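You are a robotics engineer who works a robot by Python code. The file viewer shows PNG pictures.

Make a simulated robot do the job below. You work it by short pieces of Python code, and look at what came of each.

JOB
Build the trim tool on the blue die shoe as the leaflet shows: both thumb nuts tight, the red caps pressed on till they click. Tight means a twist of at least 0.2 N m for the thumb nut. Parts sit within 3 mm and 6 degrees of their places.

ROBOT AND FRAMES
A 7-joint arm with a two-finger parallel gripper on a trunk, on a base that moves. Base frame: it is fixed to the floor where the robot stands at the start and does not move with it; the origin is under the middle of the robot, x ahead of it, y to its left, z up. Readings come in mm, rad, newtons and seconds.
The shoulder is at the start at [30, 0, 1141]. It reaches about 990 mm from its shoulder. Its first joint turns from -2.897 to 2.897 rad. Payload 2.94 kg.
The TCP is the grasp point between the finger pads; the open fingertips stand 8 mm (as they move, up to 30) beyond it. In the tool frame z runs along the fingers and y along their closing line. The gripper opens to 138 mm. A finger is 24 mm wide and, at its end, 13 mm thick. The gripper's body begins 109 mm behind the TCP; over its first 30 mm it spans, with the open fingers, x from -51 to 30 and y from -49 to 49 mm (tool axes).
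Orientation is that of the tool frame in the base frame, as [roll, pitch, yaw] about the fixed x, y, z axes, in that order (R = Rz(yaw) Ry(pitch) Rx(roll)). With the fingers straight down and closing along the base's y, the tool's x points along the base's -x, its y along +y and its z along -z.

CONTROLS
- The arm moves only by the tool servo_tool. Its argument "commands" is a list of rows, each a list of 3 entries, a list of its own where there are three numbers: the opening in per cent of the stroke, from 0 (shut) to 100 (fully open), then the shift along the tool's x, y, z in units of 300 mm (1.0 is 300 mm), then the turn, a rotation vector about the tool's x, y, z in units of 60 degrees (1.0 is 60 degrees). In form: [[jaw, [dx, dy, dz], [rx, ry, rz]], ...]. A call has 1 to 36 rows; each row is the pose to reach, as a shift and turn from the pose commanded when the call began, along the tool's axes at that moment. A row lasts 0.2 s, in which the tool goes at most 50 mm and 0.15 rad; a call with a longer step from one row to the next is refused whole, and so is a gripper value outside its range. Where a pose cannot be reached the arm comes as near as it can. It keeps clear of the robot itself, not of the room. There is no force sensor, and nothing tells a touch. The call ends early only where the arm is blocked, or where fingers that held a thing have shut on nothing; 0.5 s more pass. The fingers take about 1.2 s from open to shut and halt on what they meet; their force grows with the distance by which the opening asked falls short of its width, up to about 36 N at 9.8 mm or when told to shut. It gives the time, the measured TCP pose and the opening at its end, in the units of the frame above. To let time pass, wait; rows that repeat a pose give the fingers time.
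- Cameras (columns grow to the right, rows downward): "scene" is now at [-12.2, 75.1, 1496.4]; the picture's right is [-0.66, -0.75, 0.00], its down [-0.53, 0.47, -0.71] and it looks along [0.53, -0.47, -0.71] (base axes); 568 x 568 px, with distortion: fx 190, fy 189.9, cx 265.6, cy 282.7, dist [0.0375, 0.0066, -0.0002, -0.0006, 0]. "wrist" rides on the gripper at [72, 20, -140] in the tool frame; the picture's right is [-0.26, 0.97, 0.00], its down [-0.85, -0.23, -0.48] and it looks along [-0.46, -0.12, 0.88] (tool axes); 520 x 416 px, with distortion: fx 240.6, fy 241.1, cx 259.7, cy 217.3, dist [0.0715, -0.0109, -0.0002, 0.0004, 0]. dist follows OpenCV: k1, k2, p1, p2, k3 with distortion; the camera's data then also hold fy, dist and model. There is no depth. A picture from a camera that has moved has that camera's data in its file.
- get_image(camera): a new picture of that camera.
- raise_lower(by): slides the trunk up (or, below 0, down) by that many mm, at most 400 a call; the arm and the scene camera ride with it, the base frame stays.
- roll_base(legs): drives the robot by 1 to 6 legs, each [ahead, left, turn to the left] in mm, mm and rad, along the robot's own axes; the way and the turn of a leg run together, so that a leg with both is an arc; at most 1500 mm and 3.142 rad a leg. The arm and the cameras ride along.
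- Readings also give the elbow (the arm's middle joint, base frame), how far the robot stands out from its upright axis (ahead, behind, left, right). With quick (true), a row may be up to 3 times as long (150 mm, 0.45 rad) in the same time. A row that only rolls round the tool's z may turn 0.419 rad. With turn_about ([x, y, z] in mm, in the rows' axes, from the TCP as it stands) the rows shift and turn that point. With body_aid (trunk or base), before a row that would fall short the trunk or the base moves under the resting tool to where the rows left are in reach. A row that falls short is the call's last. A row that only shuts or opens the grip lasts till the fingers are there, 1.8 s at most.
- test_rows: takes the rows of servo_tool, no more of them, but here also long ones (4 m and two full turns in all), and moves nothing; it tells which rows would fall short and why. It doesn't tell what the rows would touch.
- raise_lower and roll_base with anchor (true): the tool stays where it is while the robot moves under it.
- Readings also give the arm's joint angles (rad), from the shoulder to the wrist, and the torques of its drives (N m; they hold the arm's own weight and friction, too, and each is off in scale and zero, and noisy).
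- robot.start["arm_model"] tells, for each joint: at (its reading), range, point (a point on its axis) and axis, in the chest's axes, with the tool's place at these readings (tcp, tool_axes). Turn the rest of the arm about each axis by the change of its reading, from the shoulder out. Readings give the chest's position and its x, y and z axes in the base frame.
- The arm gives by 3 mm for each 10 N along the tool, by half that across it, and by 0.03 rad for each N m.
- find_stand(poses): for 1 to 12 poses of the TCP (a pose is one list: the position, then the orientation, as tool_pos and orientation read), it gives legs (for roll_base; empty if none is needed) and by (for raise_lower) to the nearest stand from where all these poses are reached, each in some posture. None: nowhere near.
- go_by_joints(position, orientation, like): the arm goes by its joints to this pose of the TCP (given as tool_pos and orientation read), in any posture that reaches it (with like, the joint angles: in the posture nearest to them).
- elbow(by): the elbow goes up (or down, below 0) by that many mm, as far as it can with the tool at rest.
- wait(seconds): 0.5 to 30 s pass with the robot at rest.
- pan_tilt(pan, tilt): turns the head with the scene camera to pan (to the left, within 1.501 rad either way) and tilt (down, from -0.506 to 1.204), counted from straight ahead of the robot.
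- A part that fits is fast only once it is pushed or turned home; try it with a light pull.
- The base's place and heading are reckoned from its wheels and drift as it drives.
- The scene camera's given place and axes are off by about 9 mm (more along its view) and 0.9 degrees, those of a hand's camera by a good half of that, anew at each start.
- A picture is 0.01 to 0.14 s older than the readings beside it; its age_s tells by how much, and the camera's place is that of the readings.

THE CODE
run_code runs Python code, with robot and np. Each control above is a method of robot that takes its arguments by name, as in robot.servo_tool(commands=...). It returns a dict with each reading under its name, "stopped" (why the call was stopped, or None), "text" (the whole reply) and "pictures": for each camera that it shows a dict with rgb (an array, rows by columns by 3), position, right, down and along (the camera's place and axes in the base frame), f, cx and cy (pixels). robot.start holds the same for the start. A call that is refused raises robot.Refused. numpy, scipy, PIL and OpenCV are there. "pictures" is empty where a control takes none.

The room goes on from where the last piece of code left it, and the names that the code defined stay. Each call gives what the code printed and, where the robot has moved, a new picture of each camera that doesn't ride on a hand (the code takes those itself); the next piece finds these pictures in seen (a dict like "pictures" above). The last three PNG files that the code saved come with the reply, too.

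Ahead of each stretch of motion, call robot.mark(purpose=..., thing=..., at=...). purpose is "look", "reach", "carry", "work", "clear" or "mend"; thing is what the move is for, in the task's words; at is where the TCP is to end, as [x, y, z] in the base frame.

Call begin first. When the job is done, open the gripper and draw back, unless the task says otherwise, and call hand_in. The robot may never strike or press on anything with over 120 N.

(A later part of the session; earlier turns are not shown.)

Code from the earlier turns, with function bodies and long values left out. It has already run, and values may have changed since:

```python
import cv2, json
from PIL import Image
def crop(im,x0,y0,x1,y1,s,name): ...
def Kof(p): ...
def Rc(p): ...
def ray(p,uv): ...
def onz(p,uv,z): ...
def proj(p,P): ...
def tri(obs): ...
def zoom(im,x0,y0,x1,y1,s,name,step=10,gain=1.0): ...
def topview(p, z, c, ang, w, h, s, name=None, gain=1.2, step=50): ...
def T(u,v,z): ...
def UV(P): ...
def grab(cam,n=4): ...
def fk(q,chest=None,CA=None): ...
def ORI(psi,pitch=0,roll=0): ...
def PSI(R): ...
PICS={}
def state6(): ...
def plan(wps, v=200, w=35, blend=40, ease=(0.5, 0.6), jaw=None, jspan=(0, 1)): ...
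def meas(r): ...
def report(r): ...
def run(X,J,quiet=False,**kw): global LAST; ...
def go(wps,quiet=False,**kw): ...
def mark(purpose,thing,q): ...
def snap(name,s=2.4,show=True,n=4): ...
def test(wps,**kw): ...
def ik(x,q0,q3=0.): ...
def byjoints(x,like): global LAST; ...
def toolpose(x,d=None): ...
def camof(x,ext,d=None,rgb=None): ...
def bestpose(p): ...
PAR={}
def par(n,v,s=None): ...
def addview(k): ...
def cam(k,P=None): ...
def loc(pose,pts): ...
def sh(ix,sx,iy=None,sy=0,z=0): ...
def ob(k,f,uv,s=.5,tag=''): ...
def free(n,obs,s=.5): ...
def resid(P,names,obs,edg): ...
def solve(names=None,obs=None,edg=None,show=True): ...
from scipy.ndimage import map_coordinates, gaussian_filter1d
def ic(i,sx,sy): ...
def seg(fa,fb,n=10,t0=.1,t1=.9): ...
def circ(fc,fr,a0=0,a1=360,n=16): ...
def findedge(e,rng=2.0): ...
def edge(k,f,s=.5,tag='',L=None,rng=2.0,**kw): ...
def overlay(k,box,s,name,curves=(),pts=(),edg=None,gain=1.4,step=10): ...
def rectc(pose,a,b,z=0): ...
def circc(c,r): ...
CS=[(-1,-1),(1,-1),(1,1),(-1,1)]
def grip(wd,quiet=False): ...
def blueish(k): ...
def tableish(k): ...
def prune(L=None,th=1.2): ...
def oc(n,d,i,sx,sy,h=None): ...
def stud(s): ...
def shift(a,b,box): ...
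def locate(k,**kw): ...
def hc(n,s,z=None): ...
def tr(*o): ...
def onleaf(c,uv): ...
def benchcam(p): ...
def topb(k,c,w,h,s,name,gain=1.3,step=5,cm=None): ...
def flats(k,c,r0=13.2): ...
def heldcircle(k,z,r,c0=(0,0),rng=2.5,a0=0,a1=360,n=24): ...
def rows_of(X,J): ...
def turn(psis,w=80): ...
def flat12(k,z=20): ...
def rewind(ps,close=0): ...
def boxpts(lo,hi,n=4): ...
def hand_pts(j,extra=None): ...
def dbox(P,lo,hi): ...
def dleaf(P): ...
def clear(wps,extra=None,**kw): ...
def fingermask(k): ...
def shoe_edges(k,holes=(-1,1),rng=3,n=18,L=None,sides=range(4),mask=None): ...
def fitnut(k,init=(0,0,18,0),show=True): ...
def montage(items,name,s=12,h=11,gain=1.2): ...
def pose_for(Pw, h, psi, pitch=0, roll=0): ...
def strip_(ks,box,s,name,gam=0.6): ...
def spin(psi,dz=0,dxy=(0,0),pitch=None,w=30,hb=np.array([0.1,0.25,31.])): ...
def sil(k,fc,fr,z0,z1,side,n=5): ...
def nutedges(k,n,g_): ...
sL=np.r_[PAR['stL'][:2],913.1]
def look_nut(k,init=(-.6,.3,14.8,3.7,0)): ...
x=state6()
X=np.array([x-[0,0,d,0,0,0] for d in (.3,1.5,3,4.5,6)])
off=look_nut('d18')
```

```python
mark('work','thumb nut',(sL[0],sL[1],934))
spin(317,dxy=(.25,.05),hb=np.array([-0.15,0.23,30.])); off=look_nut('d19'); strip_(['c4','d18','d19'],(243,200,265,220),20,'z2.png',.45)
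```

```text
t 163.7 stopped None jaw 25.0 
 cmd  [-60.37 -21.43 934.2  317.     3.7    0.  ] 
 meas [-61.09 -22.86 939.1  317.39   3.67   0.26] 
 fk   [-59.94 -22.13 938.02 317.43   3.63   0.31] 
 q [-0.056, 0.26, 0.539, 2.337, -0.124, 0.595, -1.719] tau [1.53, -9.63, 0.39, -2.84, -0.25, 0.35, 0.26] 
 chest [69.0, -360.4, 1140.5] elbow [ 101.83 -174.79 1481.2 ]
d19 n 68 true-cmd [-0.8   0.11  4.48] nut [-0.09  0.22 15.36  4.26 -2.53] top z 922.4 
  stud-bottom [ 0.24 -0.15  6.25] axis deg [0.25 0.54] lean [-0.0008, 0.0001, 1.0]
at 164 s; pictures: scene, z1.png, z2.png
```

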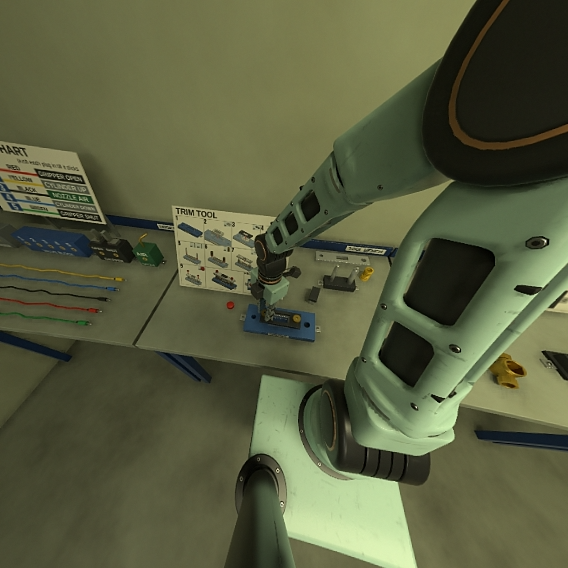

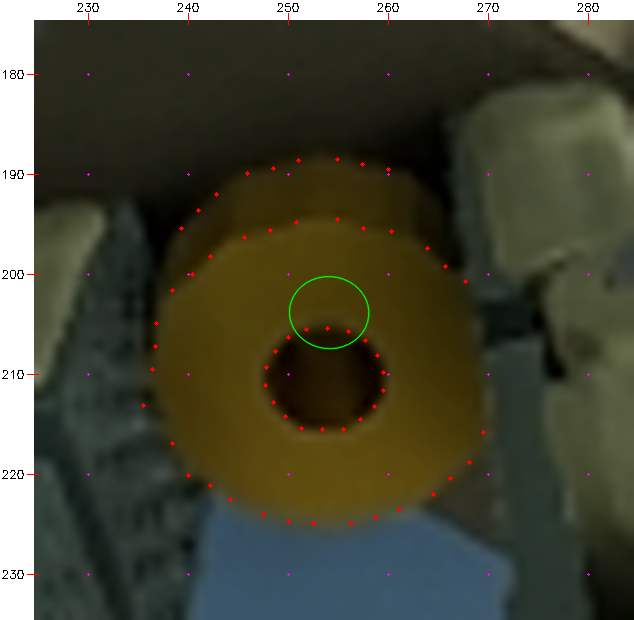

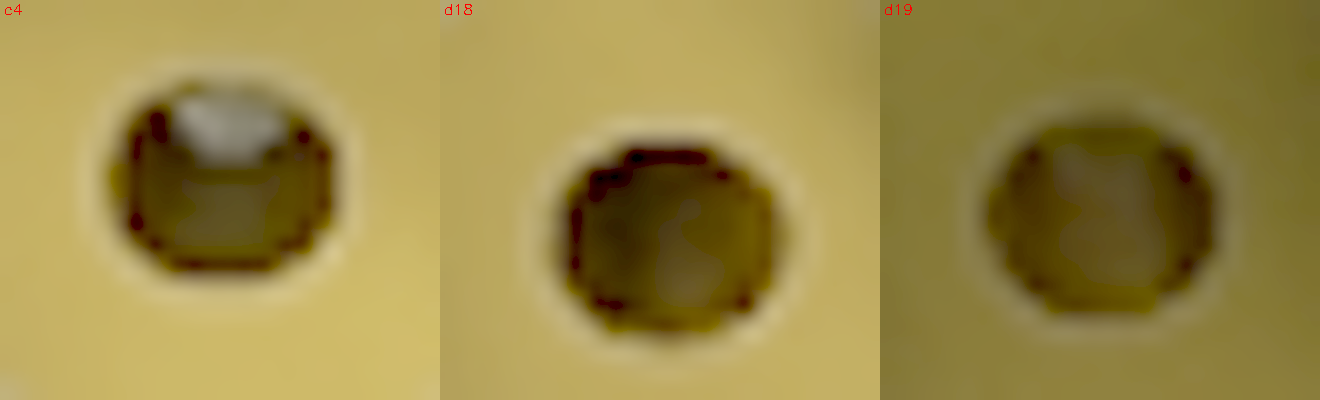

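```python
for k in ['c3','c4','c5','d3','d14','d17','d18','d19']: print(k,[tuple(int(a) for a in PICS[k]['rgb'][y,253:256].mean(0)) for y in range(202,217)])
def cropat(k,c,h=9,s=24,gam=.5):
    x,y=map(int,c); im=cv2.resize(PICS[k]['rgb'][y-h:y+h,x-h:x+h],None,fx=s,fy=s,interpolation=cv2.INTER_CUBIC); im=((im/255.)**gam*255).astype(np.uint8); cv2.putText(im,k,(3,14),0,.5,(255,0,0),1); return im
Image.fromarray(np.vstack([np.hstack([cropat('c1',(254,196)),cropat('c2',(254,209)),cropat('c3',(254,209))]),np.hstack([cropat('d1',(262,187)),cropat('d2',(254,209)),cropat('d3',(254,209))])])).save('z1.png')
zoom(PICS['d19']['rgb'],120,60,400,300,5,'z2.png',20,1.8)
sc=grab('scene',8); zoom(sc['rgb'],238,285,308,340,16,'z3.png',10,1.5)
```

```text
c3 [(126, 101, 33), (122, 103, 49), (56, 45, 13), (55, 51, 35), (14, 11, 2), (8, 5, 0), (11, 7, 1), (13, 8, 0), (16, 10, 1), (20, 13, 2), (21, 11, 0), (22, 7, 0), (128, 105, 44), (162, 133, 52), (158, 127, 38)]
c4 [(125, 101, 33), (121, 101, 46), (69, 58, 22), (68, 62, 40), (72, 67, 50), (48, 42, 28), (20, 13, 0), (24, 17, 2), (27, 19, 2), (29, 21, 2), (30, 20, 0), (29, 14, 0), (133, 110, 46), (160, 130, 47), (158, 126, 37)]
c5 [(110, 88, 25), (107, 89, 37), (48, 37, 3), (46, 39, 17), (48, 43, 25), (46, 40, 21), (34, 26, 5), (37, 27, 4), (40, 28, 4), (42, 30, 4), (45, 32, 3), (44, 30, 0), (73, 58, 12), (92, 76, 21), (90, 73, 15)]
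d3 [(255, 243, 110), (255, 249, 133), (160, 144, 59), (26, 7, 0), (33, 11, 0), (43, 20, 3), (42, 19, 2), (42, 19, 1), (42, 19, 1), (42, 20, 1), (42, 20, 0), (33, 13, 0), (81, 65, 12), (255, 253, 147), (255, 244, 113)]
d14 [(133, 104, 29), (133, 105, 29), (134, 105, 30), (133, 107, 36), (125, 105, 50), (53, 40, 8), (18, 9, 0), (20, 12, 1), (19, 11, 1), (18, 10, 0), (16, 9, 0), (14, 8, 0), (15, 9, 0), (13, 6, 0), (27, 14, 0)]
d17 [(137, 107, 30), (138, 108, 30), (138, 108, 31), (138, 111, 38), (130, 109, 52), (47, 32, 0), (20, 9, 0), (26, 14, 1), (28, 16, 2), (29, 17, 0), (34, 20, 2), (36, 22, 2), (38, 23, 1), (38, 21, 0), (45, 25, 0)]
d18 [(134, 105, 29), (135, 106, 30), (136, 106, 31), (136, 108, 37), (130, 108, 52), (19, 5, 0), (13, 5, 0), (12, 5, 0), (15, 9, 0), (18, 10, 0), (21, 12, 0), (26, 16, 1), (31, 20, 2), (33, 20, 0), (41, 24, 0)]
d19 [(56, 45, 6), (55, 45, 6), (56, 46, 10), (44, 35, 6), (22, 15, 0), (22, 15, 0), (25, 17, 2), (27, 18, 3), (28, 18, 2), (29, 19, 2), (30, 19, 1), (31, 21, 2), (31, 20, 0), (33, 21, 0), (70, 56, 19)]
at 164 s; pictures: z1.png, z2.png, z3.png
```

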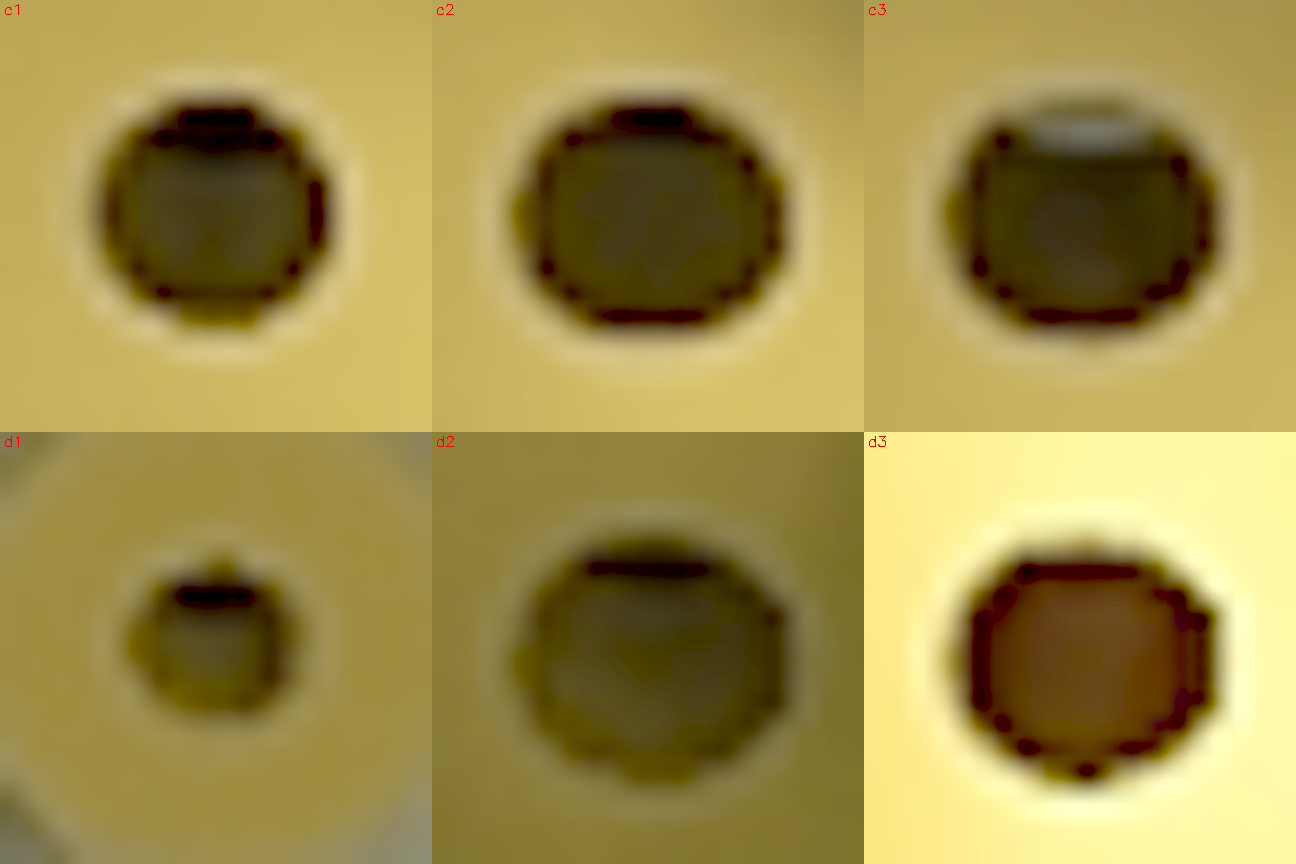

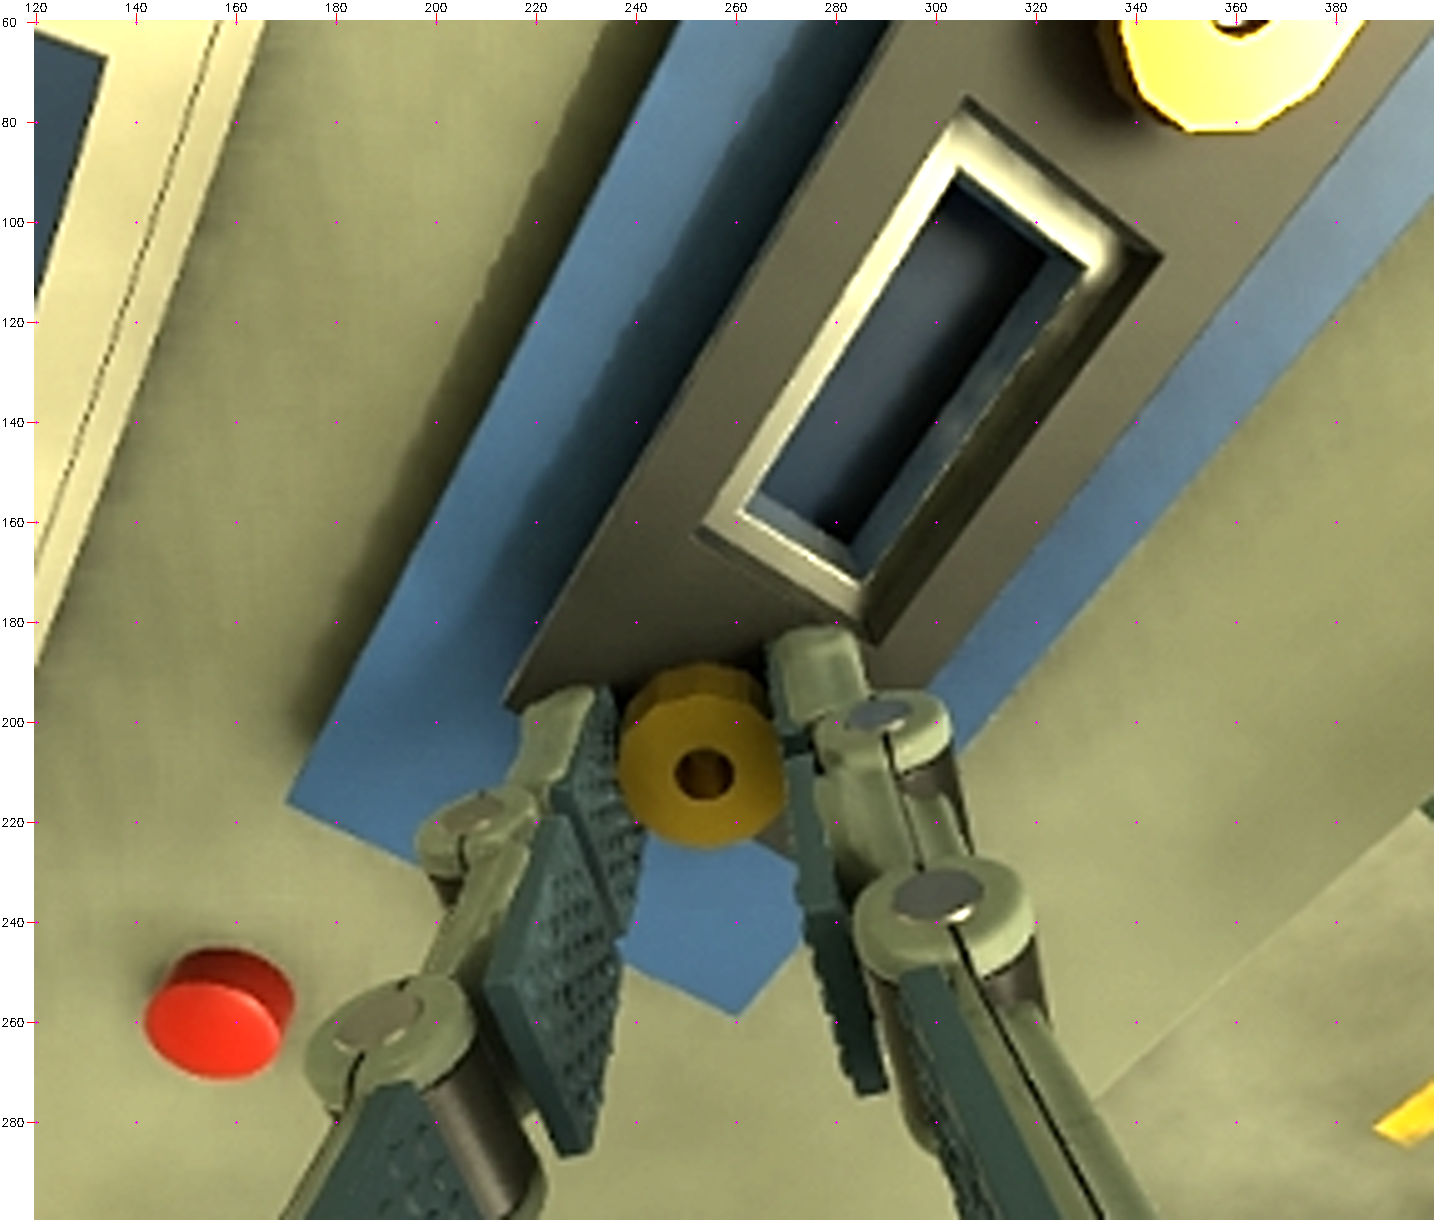

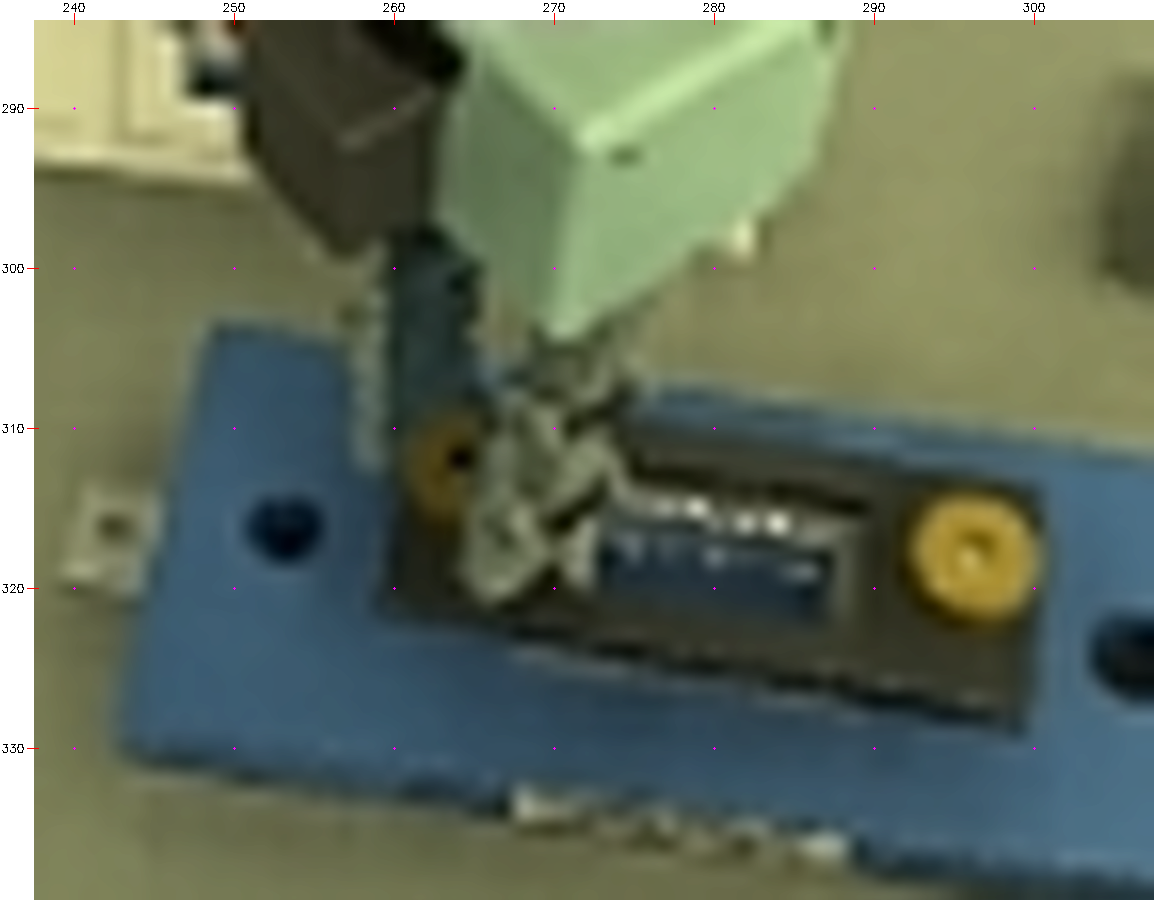

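```python
spin(232,hb=np.array([0.2,0.2,30.]),w=35); off=look_nut('d20',(-.1,.25,15.3,3.8,-2)); strip_(['c5','d19','d20'],(243,200,265,220),20,'z2.png',.45)
```

```text
t 166.7 stopped None jaw 25.4 
 cmd  [-59.91 -23.74 934.2  232.     3.7    0.  ] 
 meas [-60.08 -23.94 938.4  232.88   3.15  -0.44] 
 fk   [-58.88 -24.19 937.13 232.8    3.18  -0.5 ] 
 q [-0.361, 0.194, 0.236, 2.396, -0.038, 0.508, -0.302] tau [0.82, -10.23, 0.17, -1.98, -0.04, -0.27, 0.33] 
 chest [69.2, -360.5, 1140.5] elbow [  81.21 -204.02 1488.6 ]
d20 n 57 true-cmd [0.1  0.17 3.83] nut [-1.2   0.32 14.99  3.87 -1.94] top z 922.2 
  stud-bottom [0.12 0.03 6.48] axis deg [ 0.27 -0.79] lean [-0.0006, 0.0, 1.0]
at 167 s; pictures: scene, z1.png, z2.png
```

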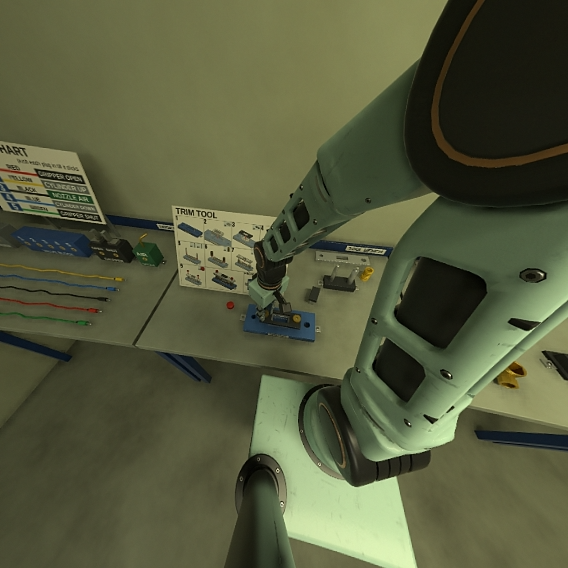

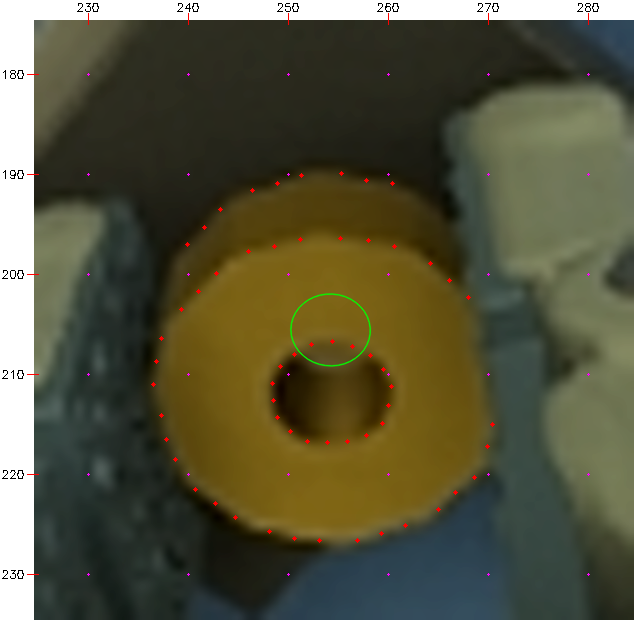

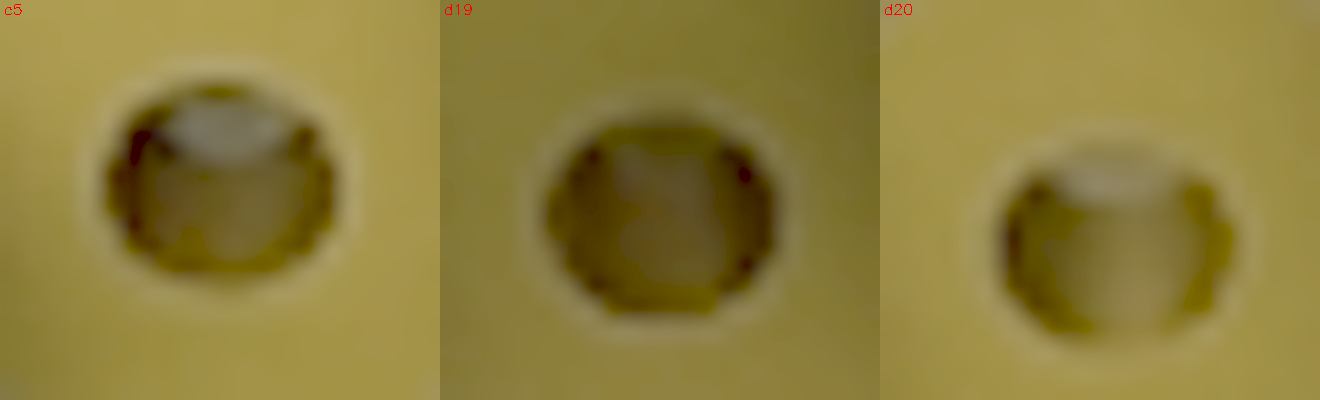

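```python
mark('mend','thumb nut',(sL[0],sL[1],939))
grip(35,quiet=True)
go([(sL[0]-.1,sL[1]-.4,939.5,384.8,0,0)],w=40,ease=(.3,.3)); off=look_nut('d21',(0,0,16.5,0,0)); print(toolpose(PICS['d21']['x'],PAR['d_d21'])[0]-sL)
```

```text
t 171.8 stopped None jaw 34.6 
 cmd  [-61.95 -22.94 939.5  384.8    0.     0.  ] 
 meas [-60.59 -22.01 940.4   24.83   0.06  -0.09] 
 fk   [-60.59 -23.11 939.45  24.7    0.01  -0.14] 
 q [0.068, 0.279, 0.74, 2.347, -0.333, 0.613, -2.649] tau [0.38, -13.83, 2.0, -4.73, 0.11, 0.2, 0.1] 
 chest [69.7, -361.0, 1140.3] elbow [ 111.8  -169.46 1479.7 ]
d21 n 85 true-cmd [-0.28  0.11  0.12] nut [ 0.79  0.6  16.15  0.26 -2.04] top z 922.5 
  stud-bottom [-0.01 -0.32  6.13] axis deg [0.05 0.23] lean [0.0, 0.0, 1.0]
[-0.38 -0.29 26.52]
at 172 s; pictures: scene, z1.png
```

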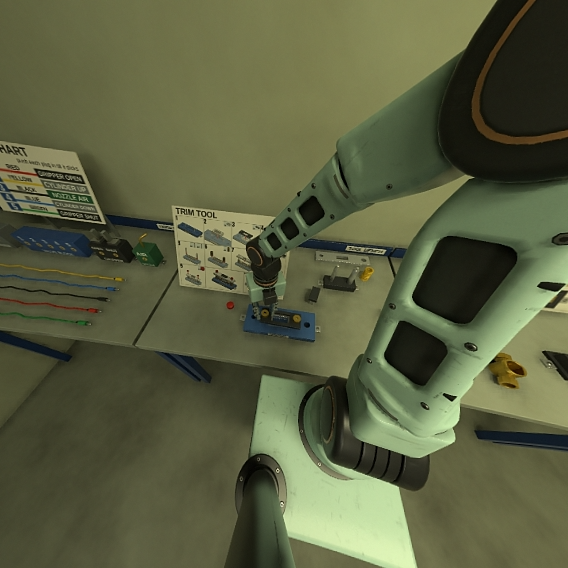

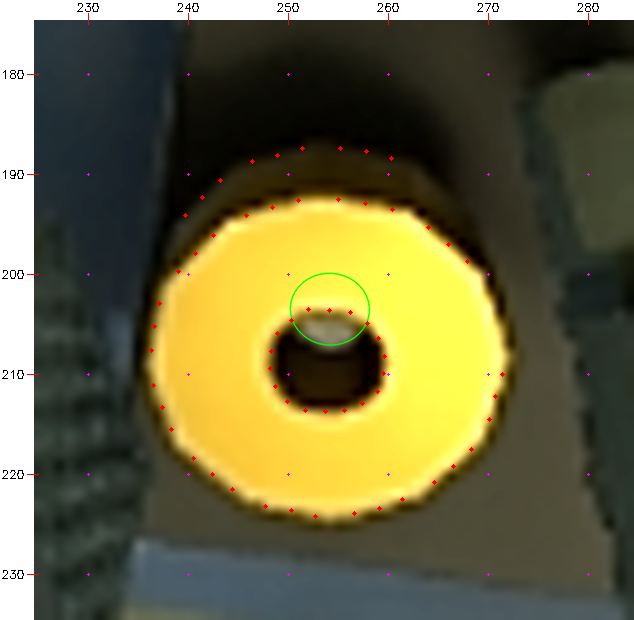

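```python
x=state6(); mark('work','thumb nut',(sL[0],sL[1],937))
y=x+[.3,.2,0,2,0,0]; run(np.array([y]),np.array([35.]),quiet=True); grip(0,quiet=True)
X,J=plan([(y[0],y[1],937,y[3]-8),(y[0],y[1],937,297)],w=40,blend=.1,ease=(.3,.3)); run(X,J); off=look_nut('d22',(0,0,16.5,0,0))
```

```text
t 175.9 stopped None jaw 25.2 
 cmd  [-61.65 -22.74 937.   297.     0.     0.  ] 
 meas [-61.7  -22.09 937.6  297.62  -0.11   0.15] 
 fk   [-60.44 -22.64 937.3  297.65  -0.08   0.24] 
 q [-0.211, 0.236, 0.429, 2.351, -0.182, 0.579, -1.276] tau [1.67, -12.85, 0.17, -3.96, -0.26, 0.58, 0.21] 
 chest [69.5, -360.7, 1140.3] elbow [  86.76 -187.46 1483.7 ]
d22 n 51 true-cmd [-0.14  0.51  0.95] nut [ 0.04  0.18 15.41 -0.09 -0.96] top z 921.5 
  stud-bottom [ 0.26 -0.1   7.07] axis deg [-0.09  0.11] lean [-0.0002, 0.0003, 1.0]
at 176 s; pictures: scene, z1.png
```

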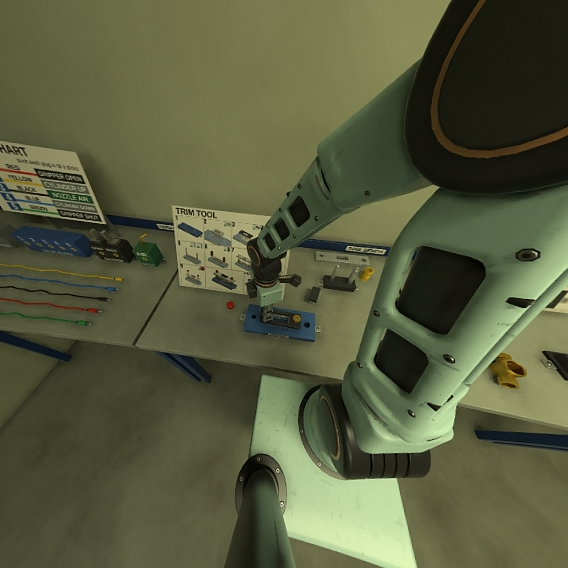

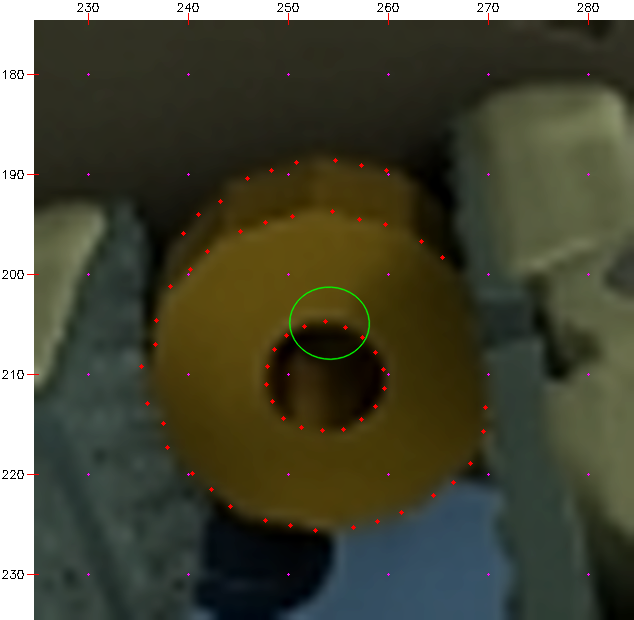

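```python
turn([177],w=60); turn([57],w=60); report(LAST)
def nutz(k):
    snap(k,show=False); p,R=locate(k,holes=(),n=30); c,_=heldcircle(k,17,4.2); o,d=ray(cam(k),proj(cam('T:'+k),[c[0],c[1],17])[0]); t=((sL[:2]-o[:2])@d[:2])/(d[:2]@d[:2]); print('  nut top on stud axis',o+t*d); flat12(k,17)
    zoom(PICS[k]['rgb'],200,160,310,250,6,'z1.png',10,1.1)
nutz('d23')
```

```text
psi 177 lag 0.12 z 937.2 tau7 0.17 jaw 25.6 q7 0.667 None
psi 57 lag 0.43 z 937.3 tau7 0.24 jaw 25.4 q7 2.611 None
t 181.4 stopped None jaw 25.4 
 cmd  [-61.65 -22.74 937.    57.     0.     0.  ] 
 meas [-61.58 -24.13 937.3   57.43   0.29   0.38] 
 fk   [-59.73 -23.68 937.07  57.55   0.2    0.31] 
 q [-0.897, 0.23, -0.314, 2.347, 0.134, 0.585, 2.611] tau [1.29, -15.91, -0.05, -5.58, 0.23, -0.67, 0.24] 
 chest [69.5, -361.0, 1140.3] elbow [  41.35 -214.45 1483.  ]
d23 n 40 tool [-61.04 -23.21 937.25] [57.36  0.19  0.26] d [ 0.08  0.29  0.01  0.02 -0.02 -0.05] true-cmd [ 0.61 -0.47  0.25]
  nut top on stud axis [-61.93 -22.6  921.16]
  centre [ 0.62 -0.24 12.77] amp 0.18 flat in hand -4.4 flat in world 1.8
at 182 s; pictures: scene, z1.png
```

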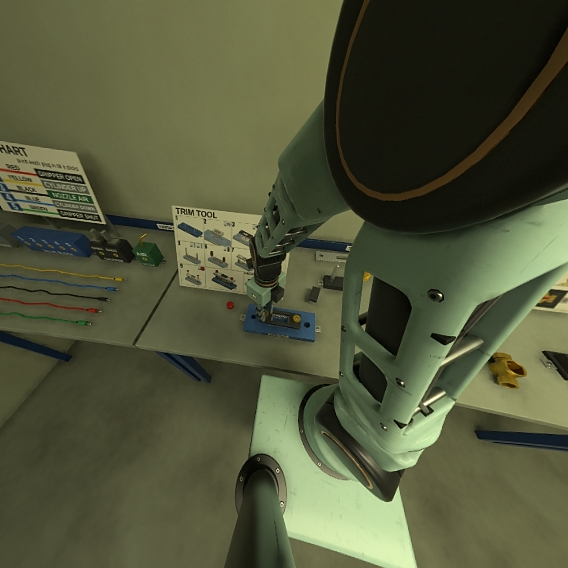

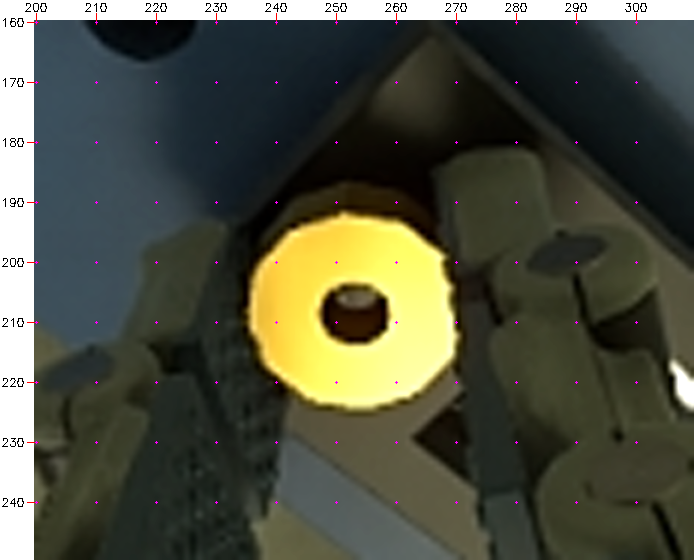

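```python
rewind(391.8); turn([227],w=75); turn([60],w=75); nutz('d24'); print(LAST['chest axes'][2])
```

```text
free tau7 0.03 lag 0.18873385392468478
jaw 24.8 tau7 0.11
psi 227 lag 0.26 z 937.6 tau7 0.27 jaw 25.6 q7 -0.154 None
psi 60 lag -0.11 z 937.4 tau7 0.11 jaw 25.0 q7 2.569 None
d24 n 40 tool [-61.2  -22.96 936.96] [59.92 -0.08  0.23] d [-1.05  0.18  0.11  0.01  0.    0.02] true-cmd [ 0.45 -0.22 -0.04]
  nut top on stud axis [-61.83 -22.52 921.1 ]
  centre [ 0.15 -0.16 12.82] amp 0.13 flat in hand 2.5 flat in world 27.4
[-0.0001, 0.0, 1.0]
at 193 s; pictures: scene, z1.png
```

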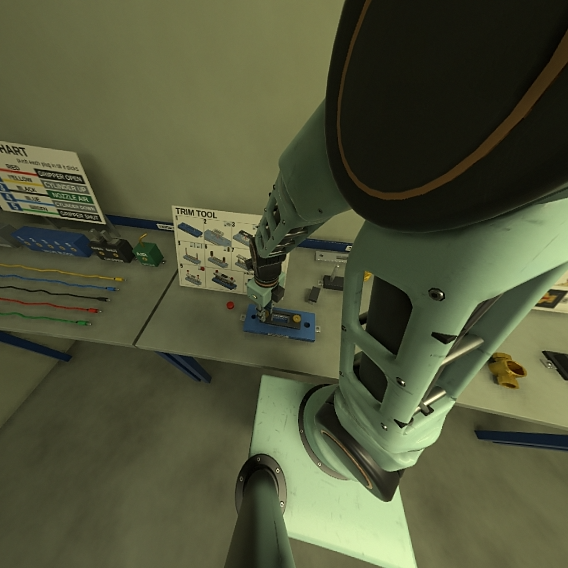

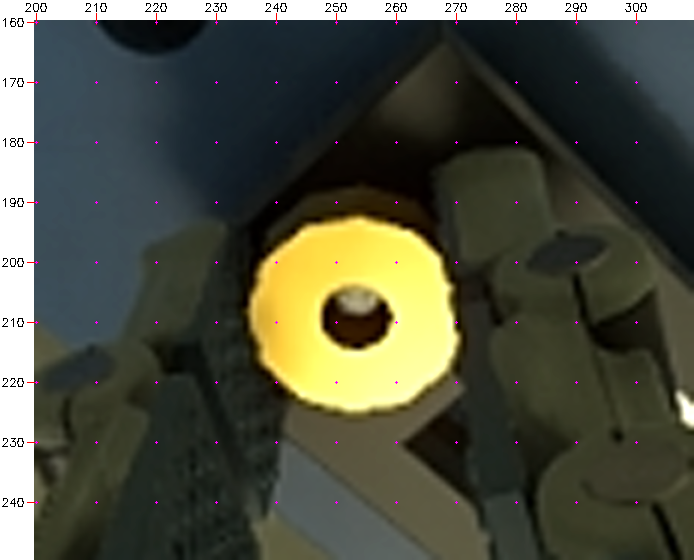

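```python
def depth_in_bore(k,z=17):
    c,_=heldcircle(k,z,4.2,c0=(-.5,0)); cm=cam('T:'+k); q=proj(cm,[c[0],c[1],z])[0]
    ys=np.arange(-4.5,4.2,.1); im=PICS[k]['rgb'][...,2].astype(float)+PICS[k]['rgb'][...,1]*.5
    pr=np.mean([map_coordinates(im,[q[1]+ys,q[0]+dx+0*ys],order=1) for dx in (-1,0,1)],0); g=gaussian_filter1d(pr,4,order=1); y=ys[g.argmin()]
    return round(float(y),2),round(float((3.2*1.22-y)/0.62),2)
for k in ['c4','c5','c6','c7','c8','c9','c11','d21','d23','d24']: print(k,depth_in_bore(k))
strip_(['c6','c8','c9','d21','d23','d24'],(243,200,265,220),20,'z2.png',.6)
```

```text
c4 (-1.5, 8.72)
c5 (-1.4, 8.55)
c6 (-1.1, 8.07)
c7 (-1.1, 8.07)
c8 (-0.5, 7.1)
c9 (1.1, 4.52)
c11 (1.7, 3.55)
d21 (-1.3, 8.39)
d23 (-1.0, 7.91)
d24 (-0.7, 7.43)
at 193 s; pictures: z2.png
```

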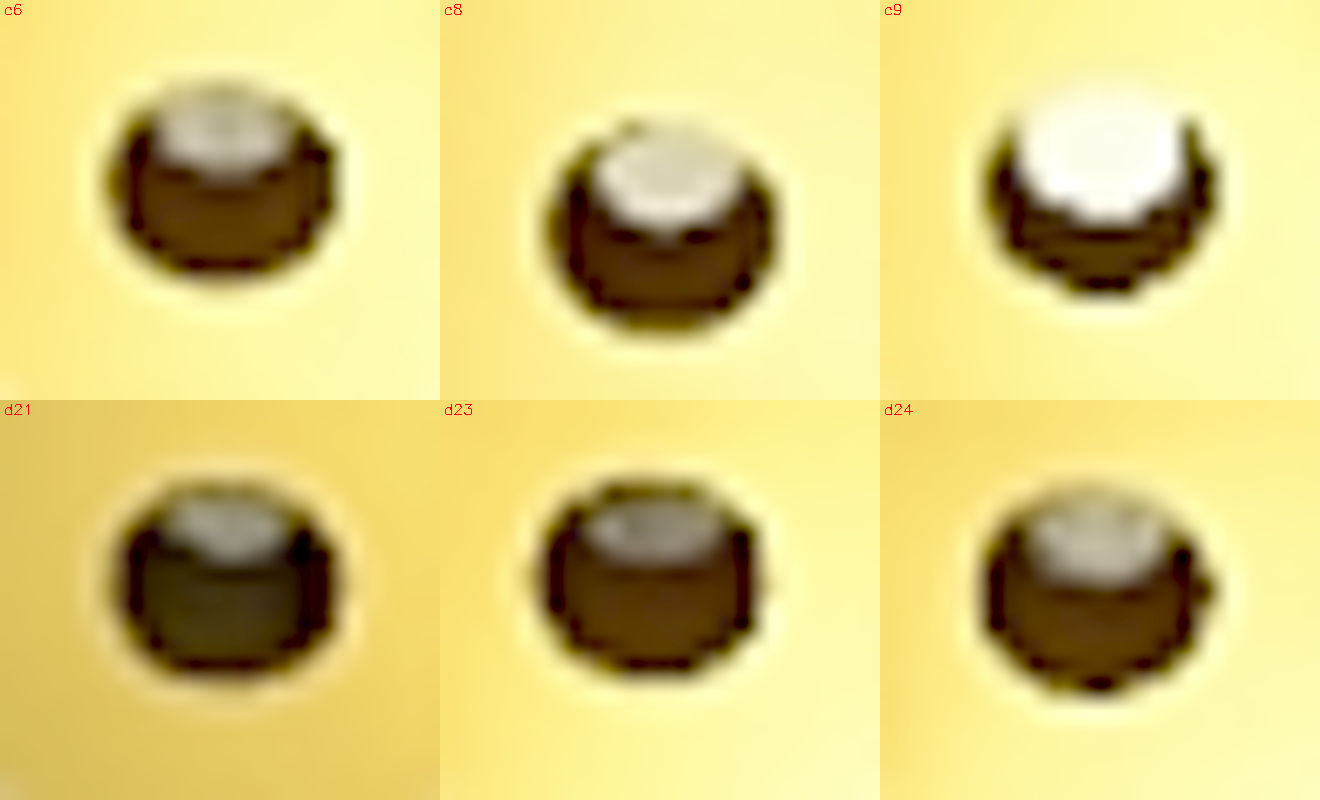

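```python
def plate_ov(k,name,tilt,box,s):
    pose=np.array([-7.9,-22.6,901.8,-.17,0,0]); p2=np.array([-7.9,-22.6,901.8+38*np.sin(np.radians(tilt)),-.17,0,tilt])
    overlay(k,box,s,name,[rectc(pose,69,27)],pts=list(loc(p2,[[-69,27,0],[69,27,0],[-69,-27,0],[69,-27,0],[-69,27,-9],[69,27,-9]])),edg=[],gain=1.9)
plate_ov('c4','z1.png',0,(80,140,300,270),6); plate_ov('d14','z2.png',4,(200,90,440,250),6); plate_ov('c11','z3.png',4,(190,130,400,310),6)
```

```text
at 193 s; pictures: z1.png, z2.png, z3.png
```

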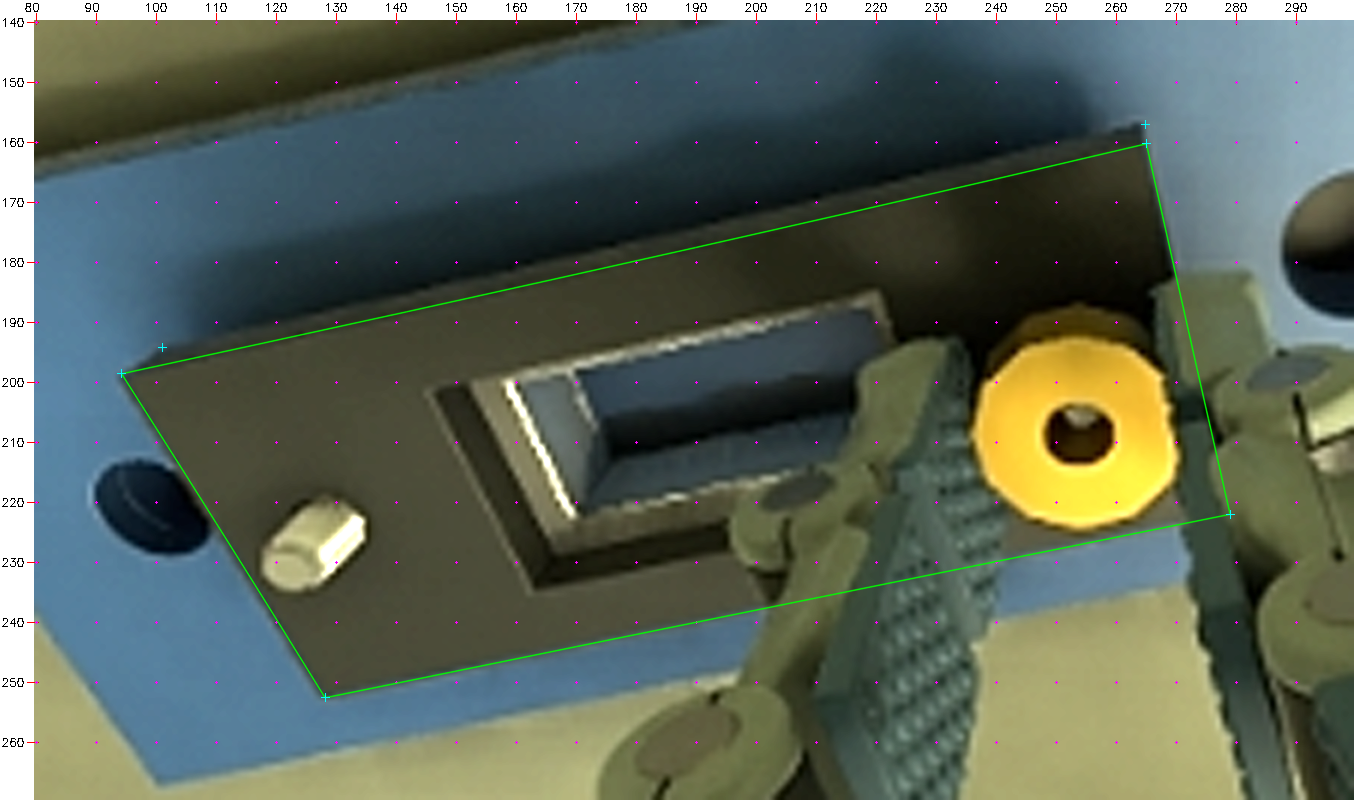

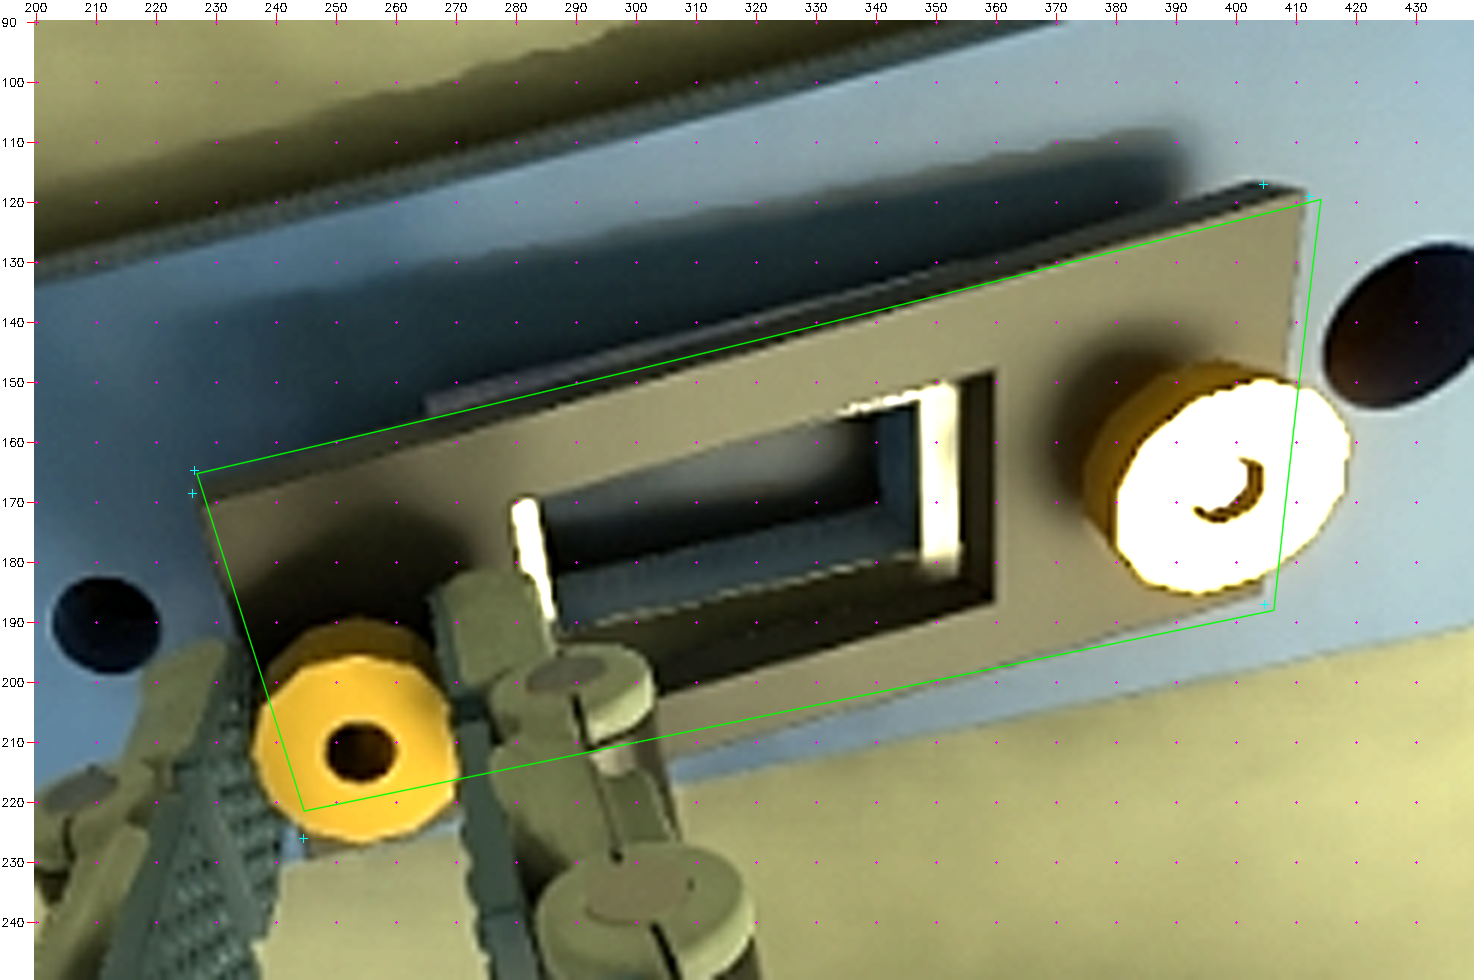

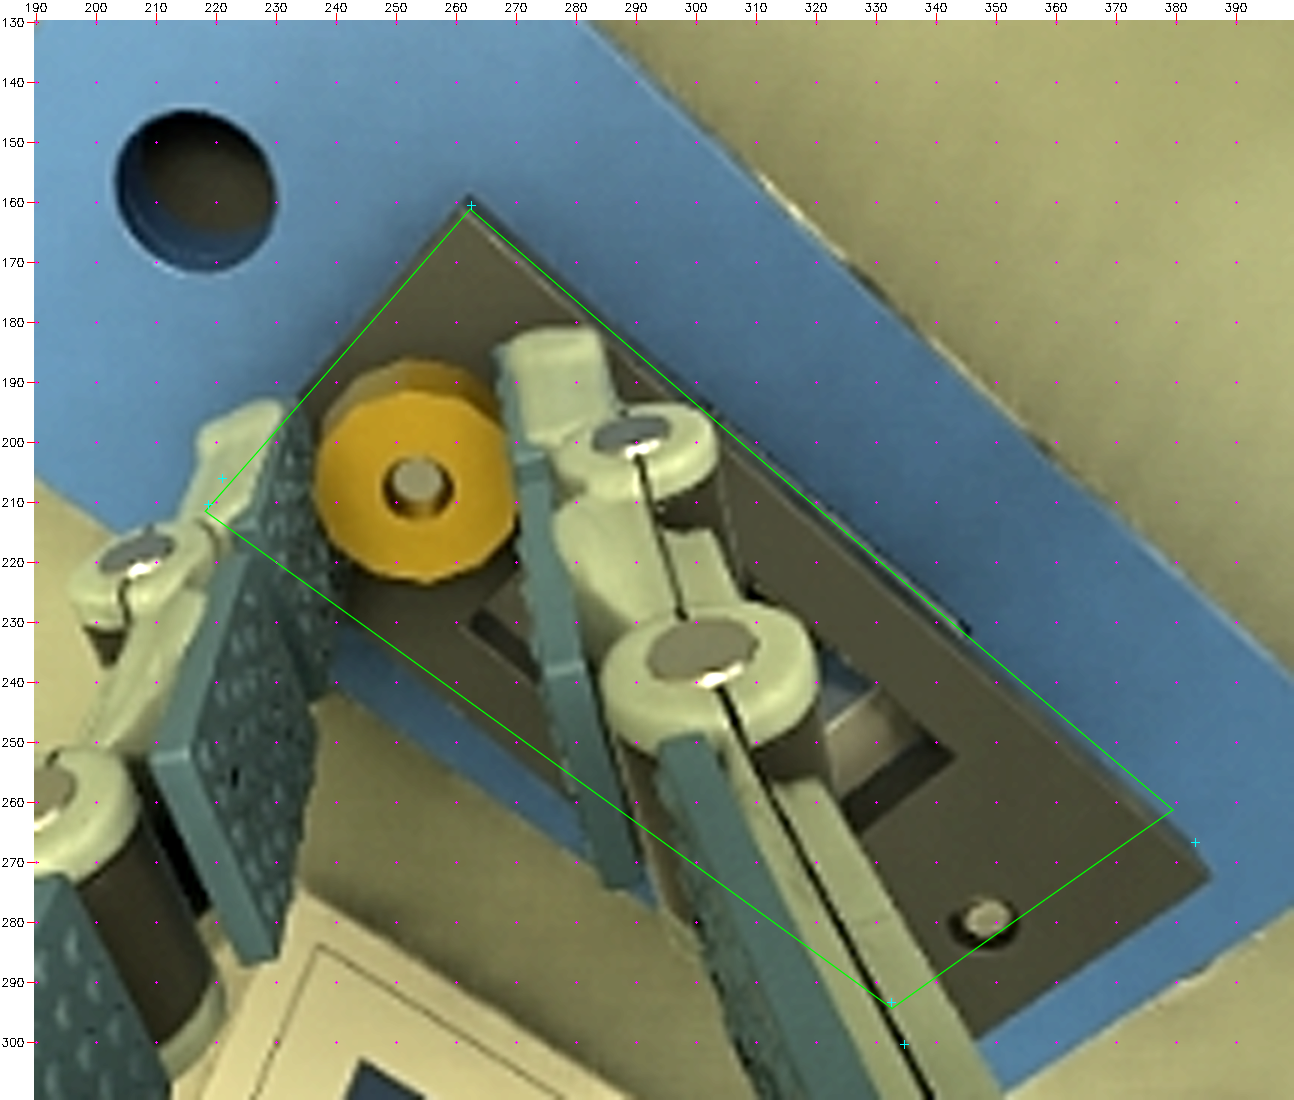

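```python
def yellow(k):
    im=PICS[k]['rgb'].astype(float); return cv2.dilate(((im[...,0]>1.1*im[...,1]+2)&(im[...,2]<.5*im[...,1])|(im[...,0]>215)).astype(np.uint8),np.ones((7,7),np.uint8))>0
def plate_edges(k,n,g_,P0):
    F=fingermask(k)|yellow(k); cp=cam(k)['position']-P0[:3]; L=[]
    for i,(a_,b_) in enumerate([(69.1,27.05),(30.9,16.05)]):
        for j in range(4):
            a,b=CS[j],CS[(j+1)%4]; nrm=(np.array(a)+b)/2; out=nrm@cp[:2]>np.abs(nrm)@[a_,b_]
            z=-8.7 if out==(i==0) else 0
            if i==1: continue
            e=edge(k,seg(lambda P,a=a,z=z,a_=a_,b_=b_:loc(P[n],[a[0]*a_,a[1]*b_,z]),lambda P,b=b,z=z,a_=a_,b_=b_:loc(P[n],[b[0]*a_,b[1]*b_,z]),24 if j%2==0 else 12,.03,.97),L=L,rng=g_,thr=4,s=.4)
            e['ok']&=np.array([not F[int(np.clip(q[1],0,415)),int(np.clip(q[0],0,519))] for q in e['uv']])
    return L
def fitplate(k,tilts=(0,2,4,6,8,10)):
    best=None
    for t in tilts:
        P0=np.array([-7.9+.15*t,-22.6,901.8+38*np.sin(np.radians(t)),-.17,0,t]); par('pl',P0,[1,.8,3,.6,2,3])
        for g_ in (1.8,1.2):
            L=plate_edges(k,'pl',g_,P0); solve(['pl'],[],L,show=False)
        prune(L,.5); sc=sum(e['ok'].sum() for e in L); solve(['pl'],[],L,show=False)
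        if best is None or sc>best[0]: best=(sc,PAR['pl'].copy())
    P=best[1]; print(k,'n',best[0],P,'top at L stud %.1f, at R stud %.1f, underside at pivot %.1f'%(loc(P,[-54,0,0])[2],loc(P,[54,0,0])[2],loc(P,[38,0,-8.7])[2])); return P
PL={}
for k in ['c4','c7','c9','c10','c11','d3','d4','d6','d8','d9','d12','d14','d17','d18','d19','d21','d22','d23','d24']: PL[k]=fitplate(k)
overlay('d24',(140,40,480,330),4,'z1.png',[rectc(PL['d24'],69,27),rectc(PL['d24'],31,16)],edg=[],gain=1.7)
```

```text
c4 n 49 [ -8.31 -22.38 902.11   0.04   0.04  -0.07] top at L stud 902.0, at R stud 902.2, underside at pivot 893.5
c7 n 47 [ -8.18 -22.22 902.55   0.09   0.01  -0.15] top at L stud 902.4, at R stud 902.7, underside at pivot 893.9
c9 n 53 [ -8.08 -22.27 902.58  -0.01  -0.14  -0.16] top at L stud 902.4, at R stud 902.7, underside at pivot 894.0
c10 n 37 [ -7.25 -22.2  906.97   0.12   0.45   5.41] top at L stud 912.1, at R stud 901.9, underside at pivot 894.7
c11 n 33 [ -7.1  -21.88 907.71   0.15   0.18   8.17] top at L stud 915.4, at R stud 900.0, underside at pivot 893.7
d3 n 34 [ -5.13 -21.54 908.09  -0.2   -1.27   9.91] top at L stud 917.4, at R stud 898.8, underside at pivot 893.0
d4 n 34 [ -7.33 -21.66 905.8    0.22  -0.73   5.36] top at L stud 910.8, at R stud 900.8, underside at pivot 893.6
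d6 n 31 [ -6.56 -21.78 905.14   0.07  -1.03   5.17] top at L stud 910.0, at R stud 900.3, underside at pivot 893.1
d8 n 32 [ -7.39 -21.46 905.08   0.07  -0.39   3.71] top at L stud 908.6, at R stud 901.6, underside at pivot 893.9
d9 n 34 [ -7.87 -21.74 905.65  -0.67   0.4    4.7 ] top at L stud 910.1, at R stud 901.2, underside at pivot 893.9
d12 n 33 [ -7.49 -21.55 906.2   -0.67  -0.2    6.09] top at L stud 911.9, at R stud 900.5, underside at pivot 893.5
d14 n 38 [ -6.43 -21.9  907.22  -0.39  -1.42   7.99] top at L stud 914.7, at R stud 899.7, underside at pivot 893.3
d17 n 40 [ -6.88 -20.59 906.26  -1.56  -2.35   6.03] top at L stud 911.9, at R stud 900.6, underside at pivot 893.6
d18 n 34 [ -7.07 -21.7  903.81  -0.4   -1.52   2.99] top at L stud 906.6, at R stud 901.0, underside at pivot 893.1
d19 n 41 [ -7.18 -21.81 904.23  -0.47  -0.22   2.84] top at L stud 906.9, at R stud 901.6, underside at pivot 893.7
d21 n 40 [ -6.81 -22.07 904.25  -0.6   -0.72   2.91] top at L stud 907.0, at R stud 901.5, underside at pivot 893.6
d22 n 36 [ -7.02 -22.27 903.5   -0.99  -0.4    2.25] top at L stud 905.6, at R stud 901.4, underside at pivot 893.3
d23 n 23 [ -7.61 -23.46 905.88  -0.78  -1.23   3.66] top at L stud 909.3, at R stud 902.4, underside at pivot 894.8
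d24 n 23 [ -6.25 -24.43 901.07  -0.51   0.19   0.83] top at L stud 901.8, at R stud 900.3, underside at pivot 891.8
at 193 s; pictures: z1.png
```

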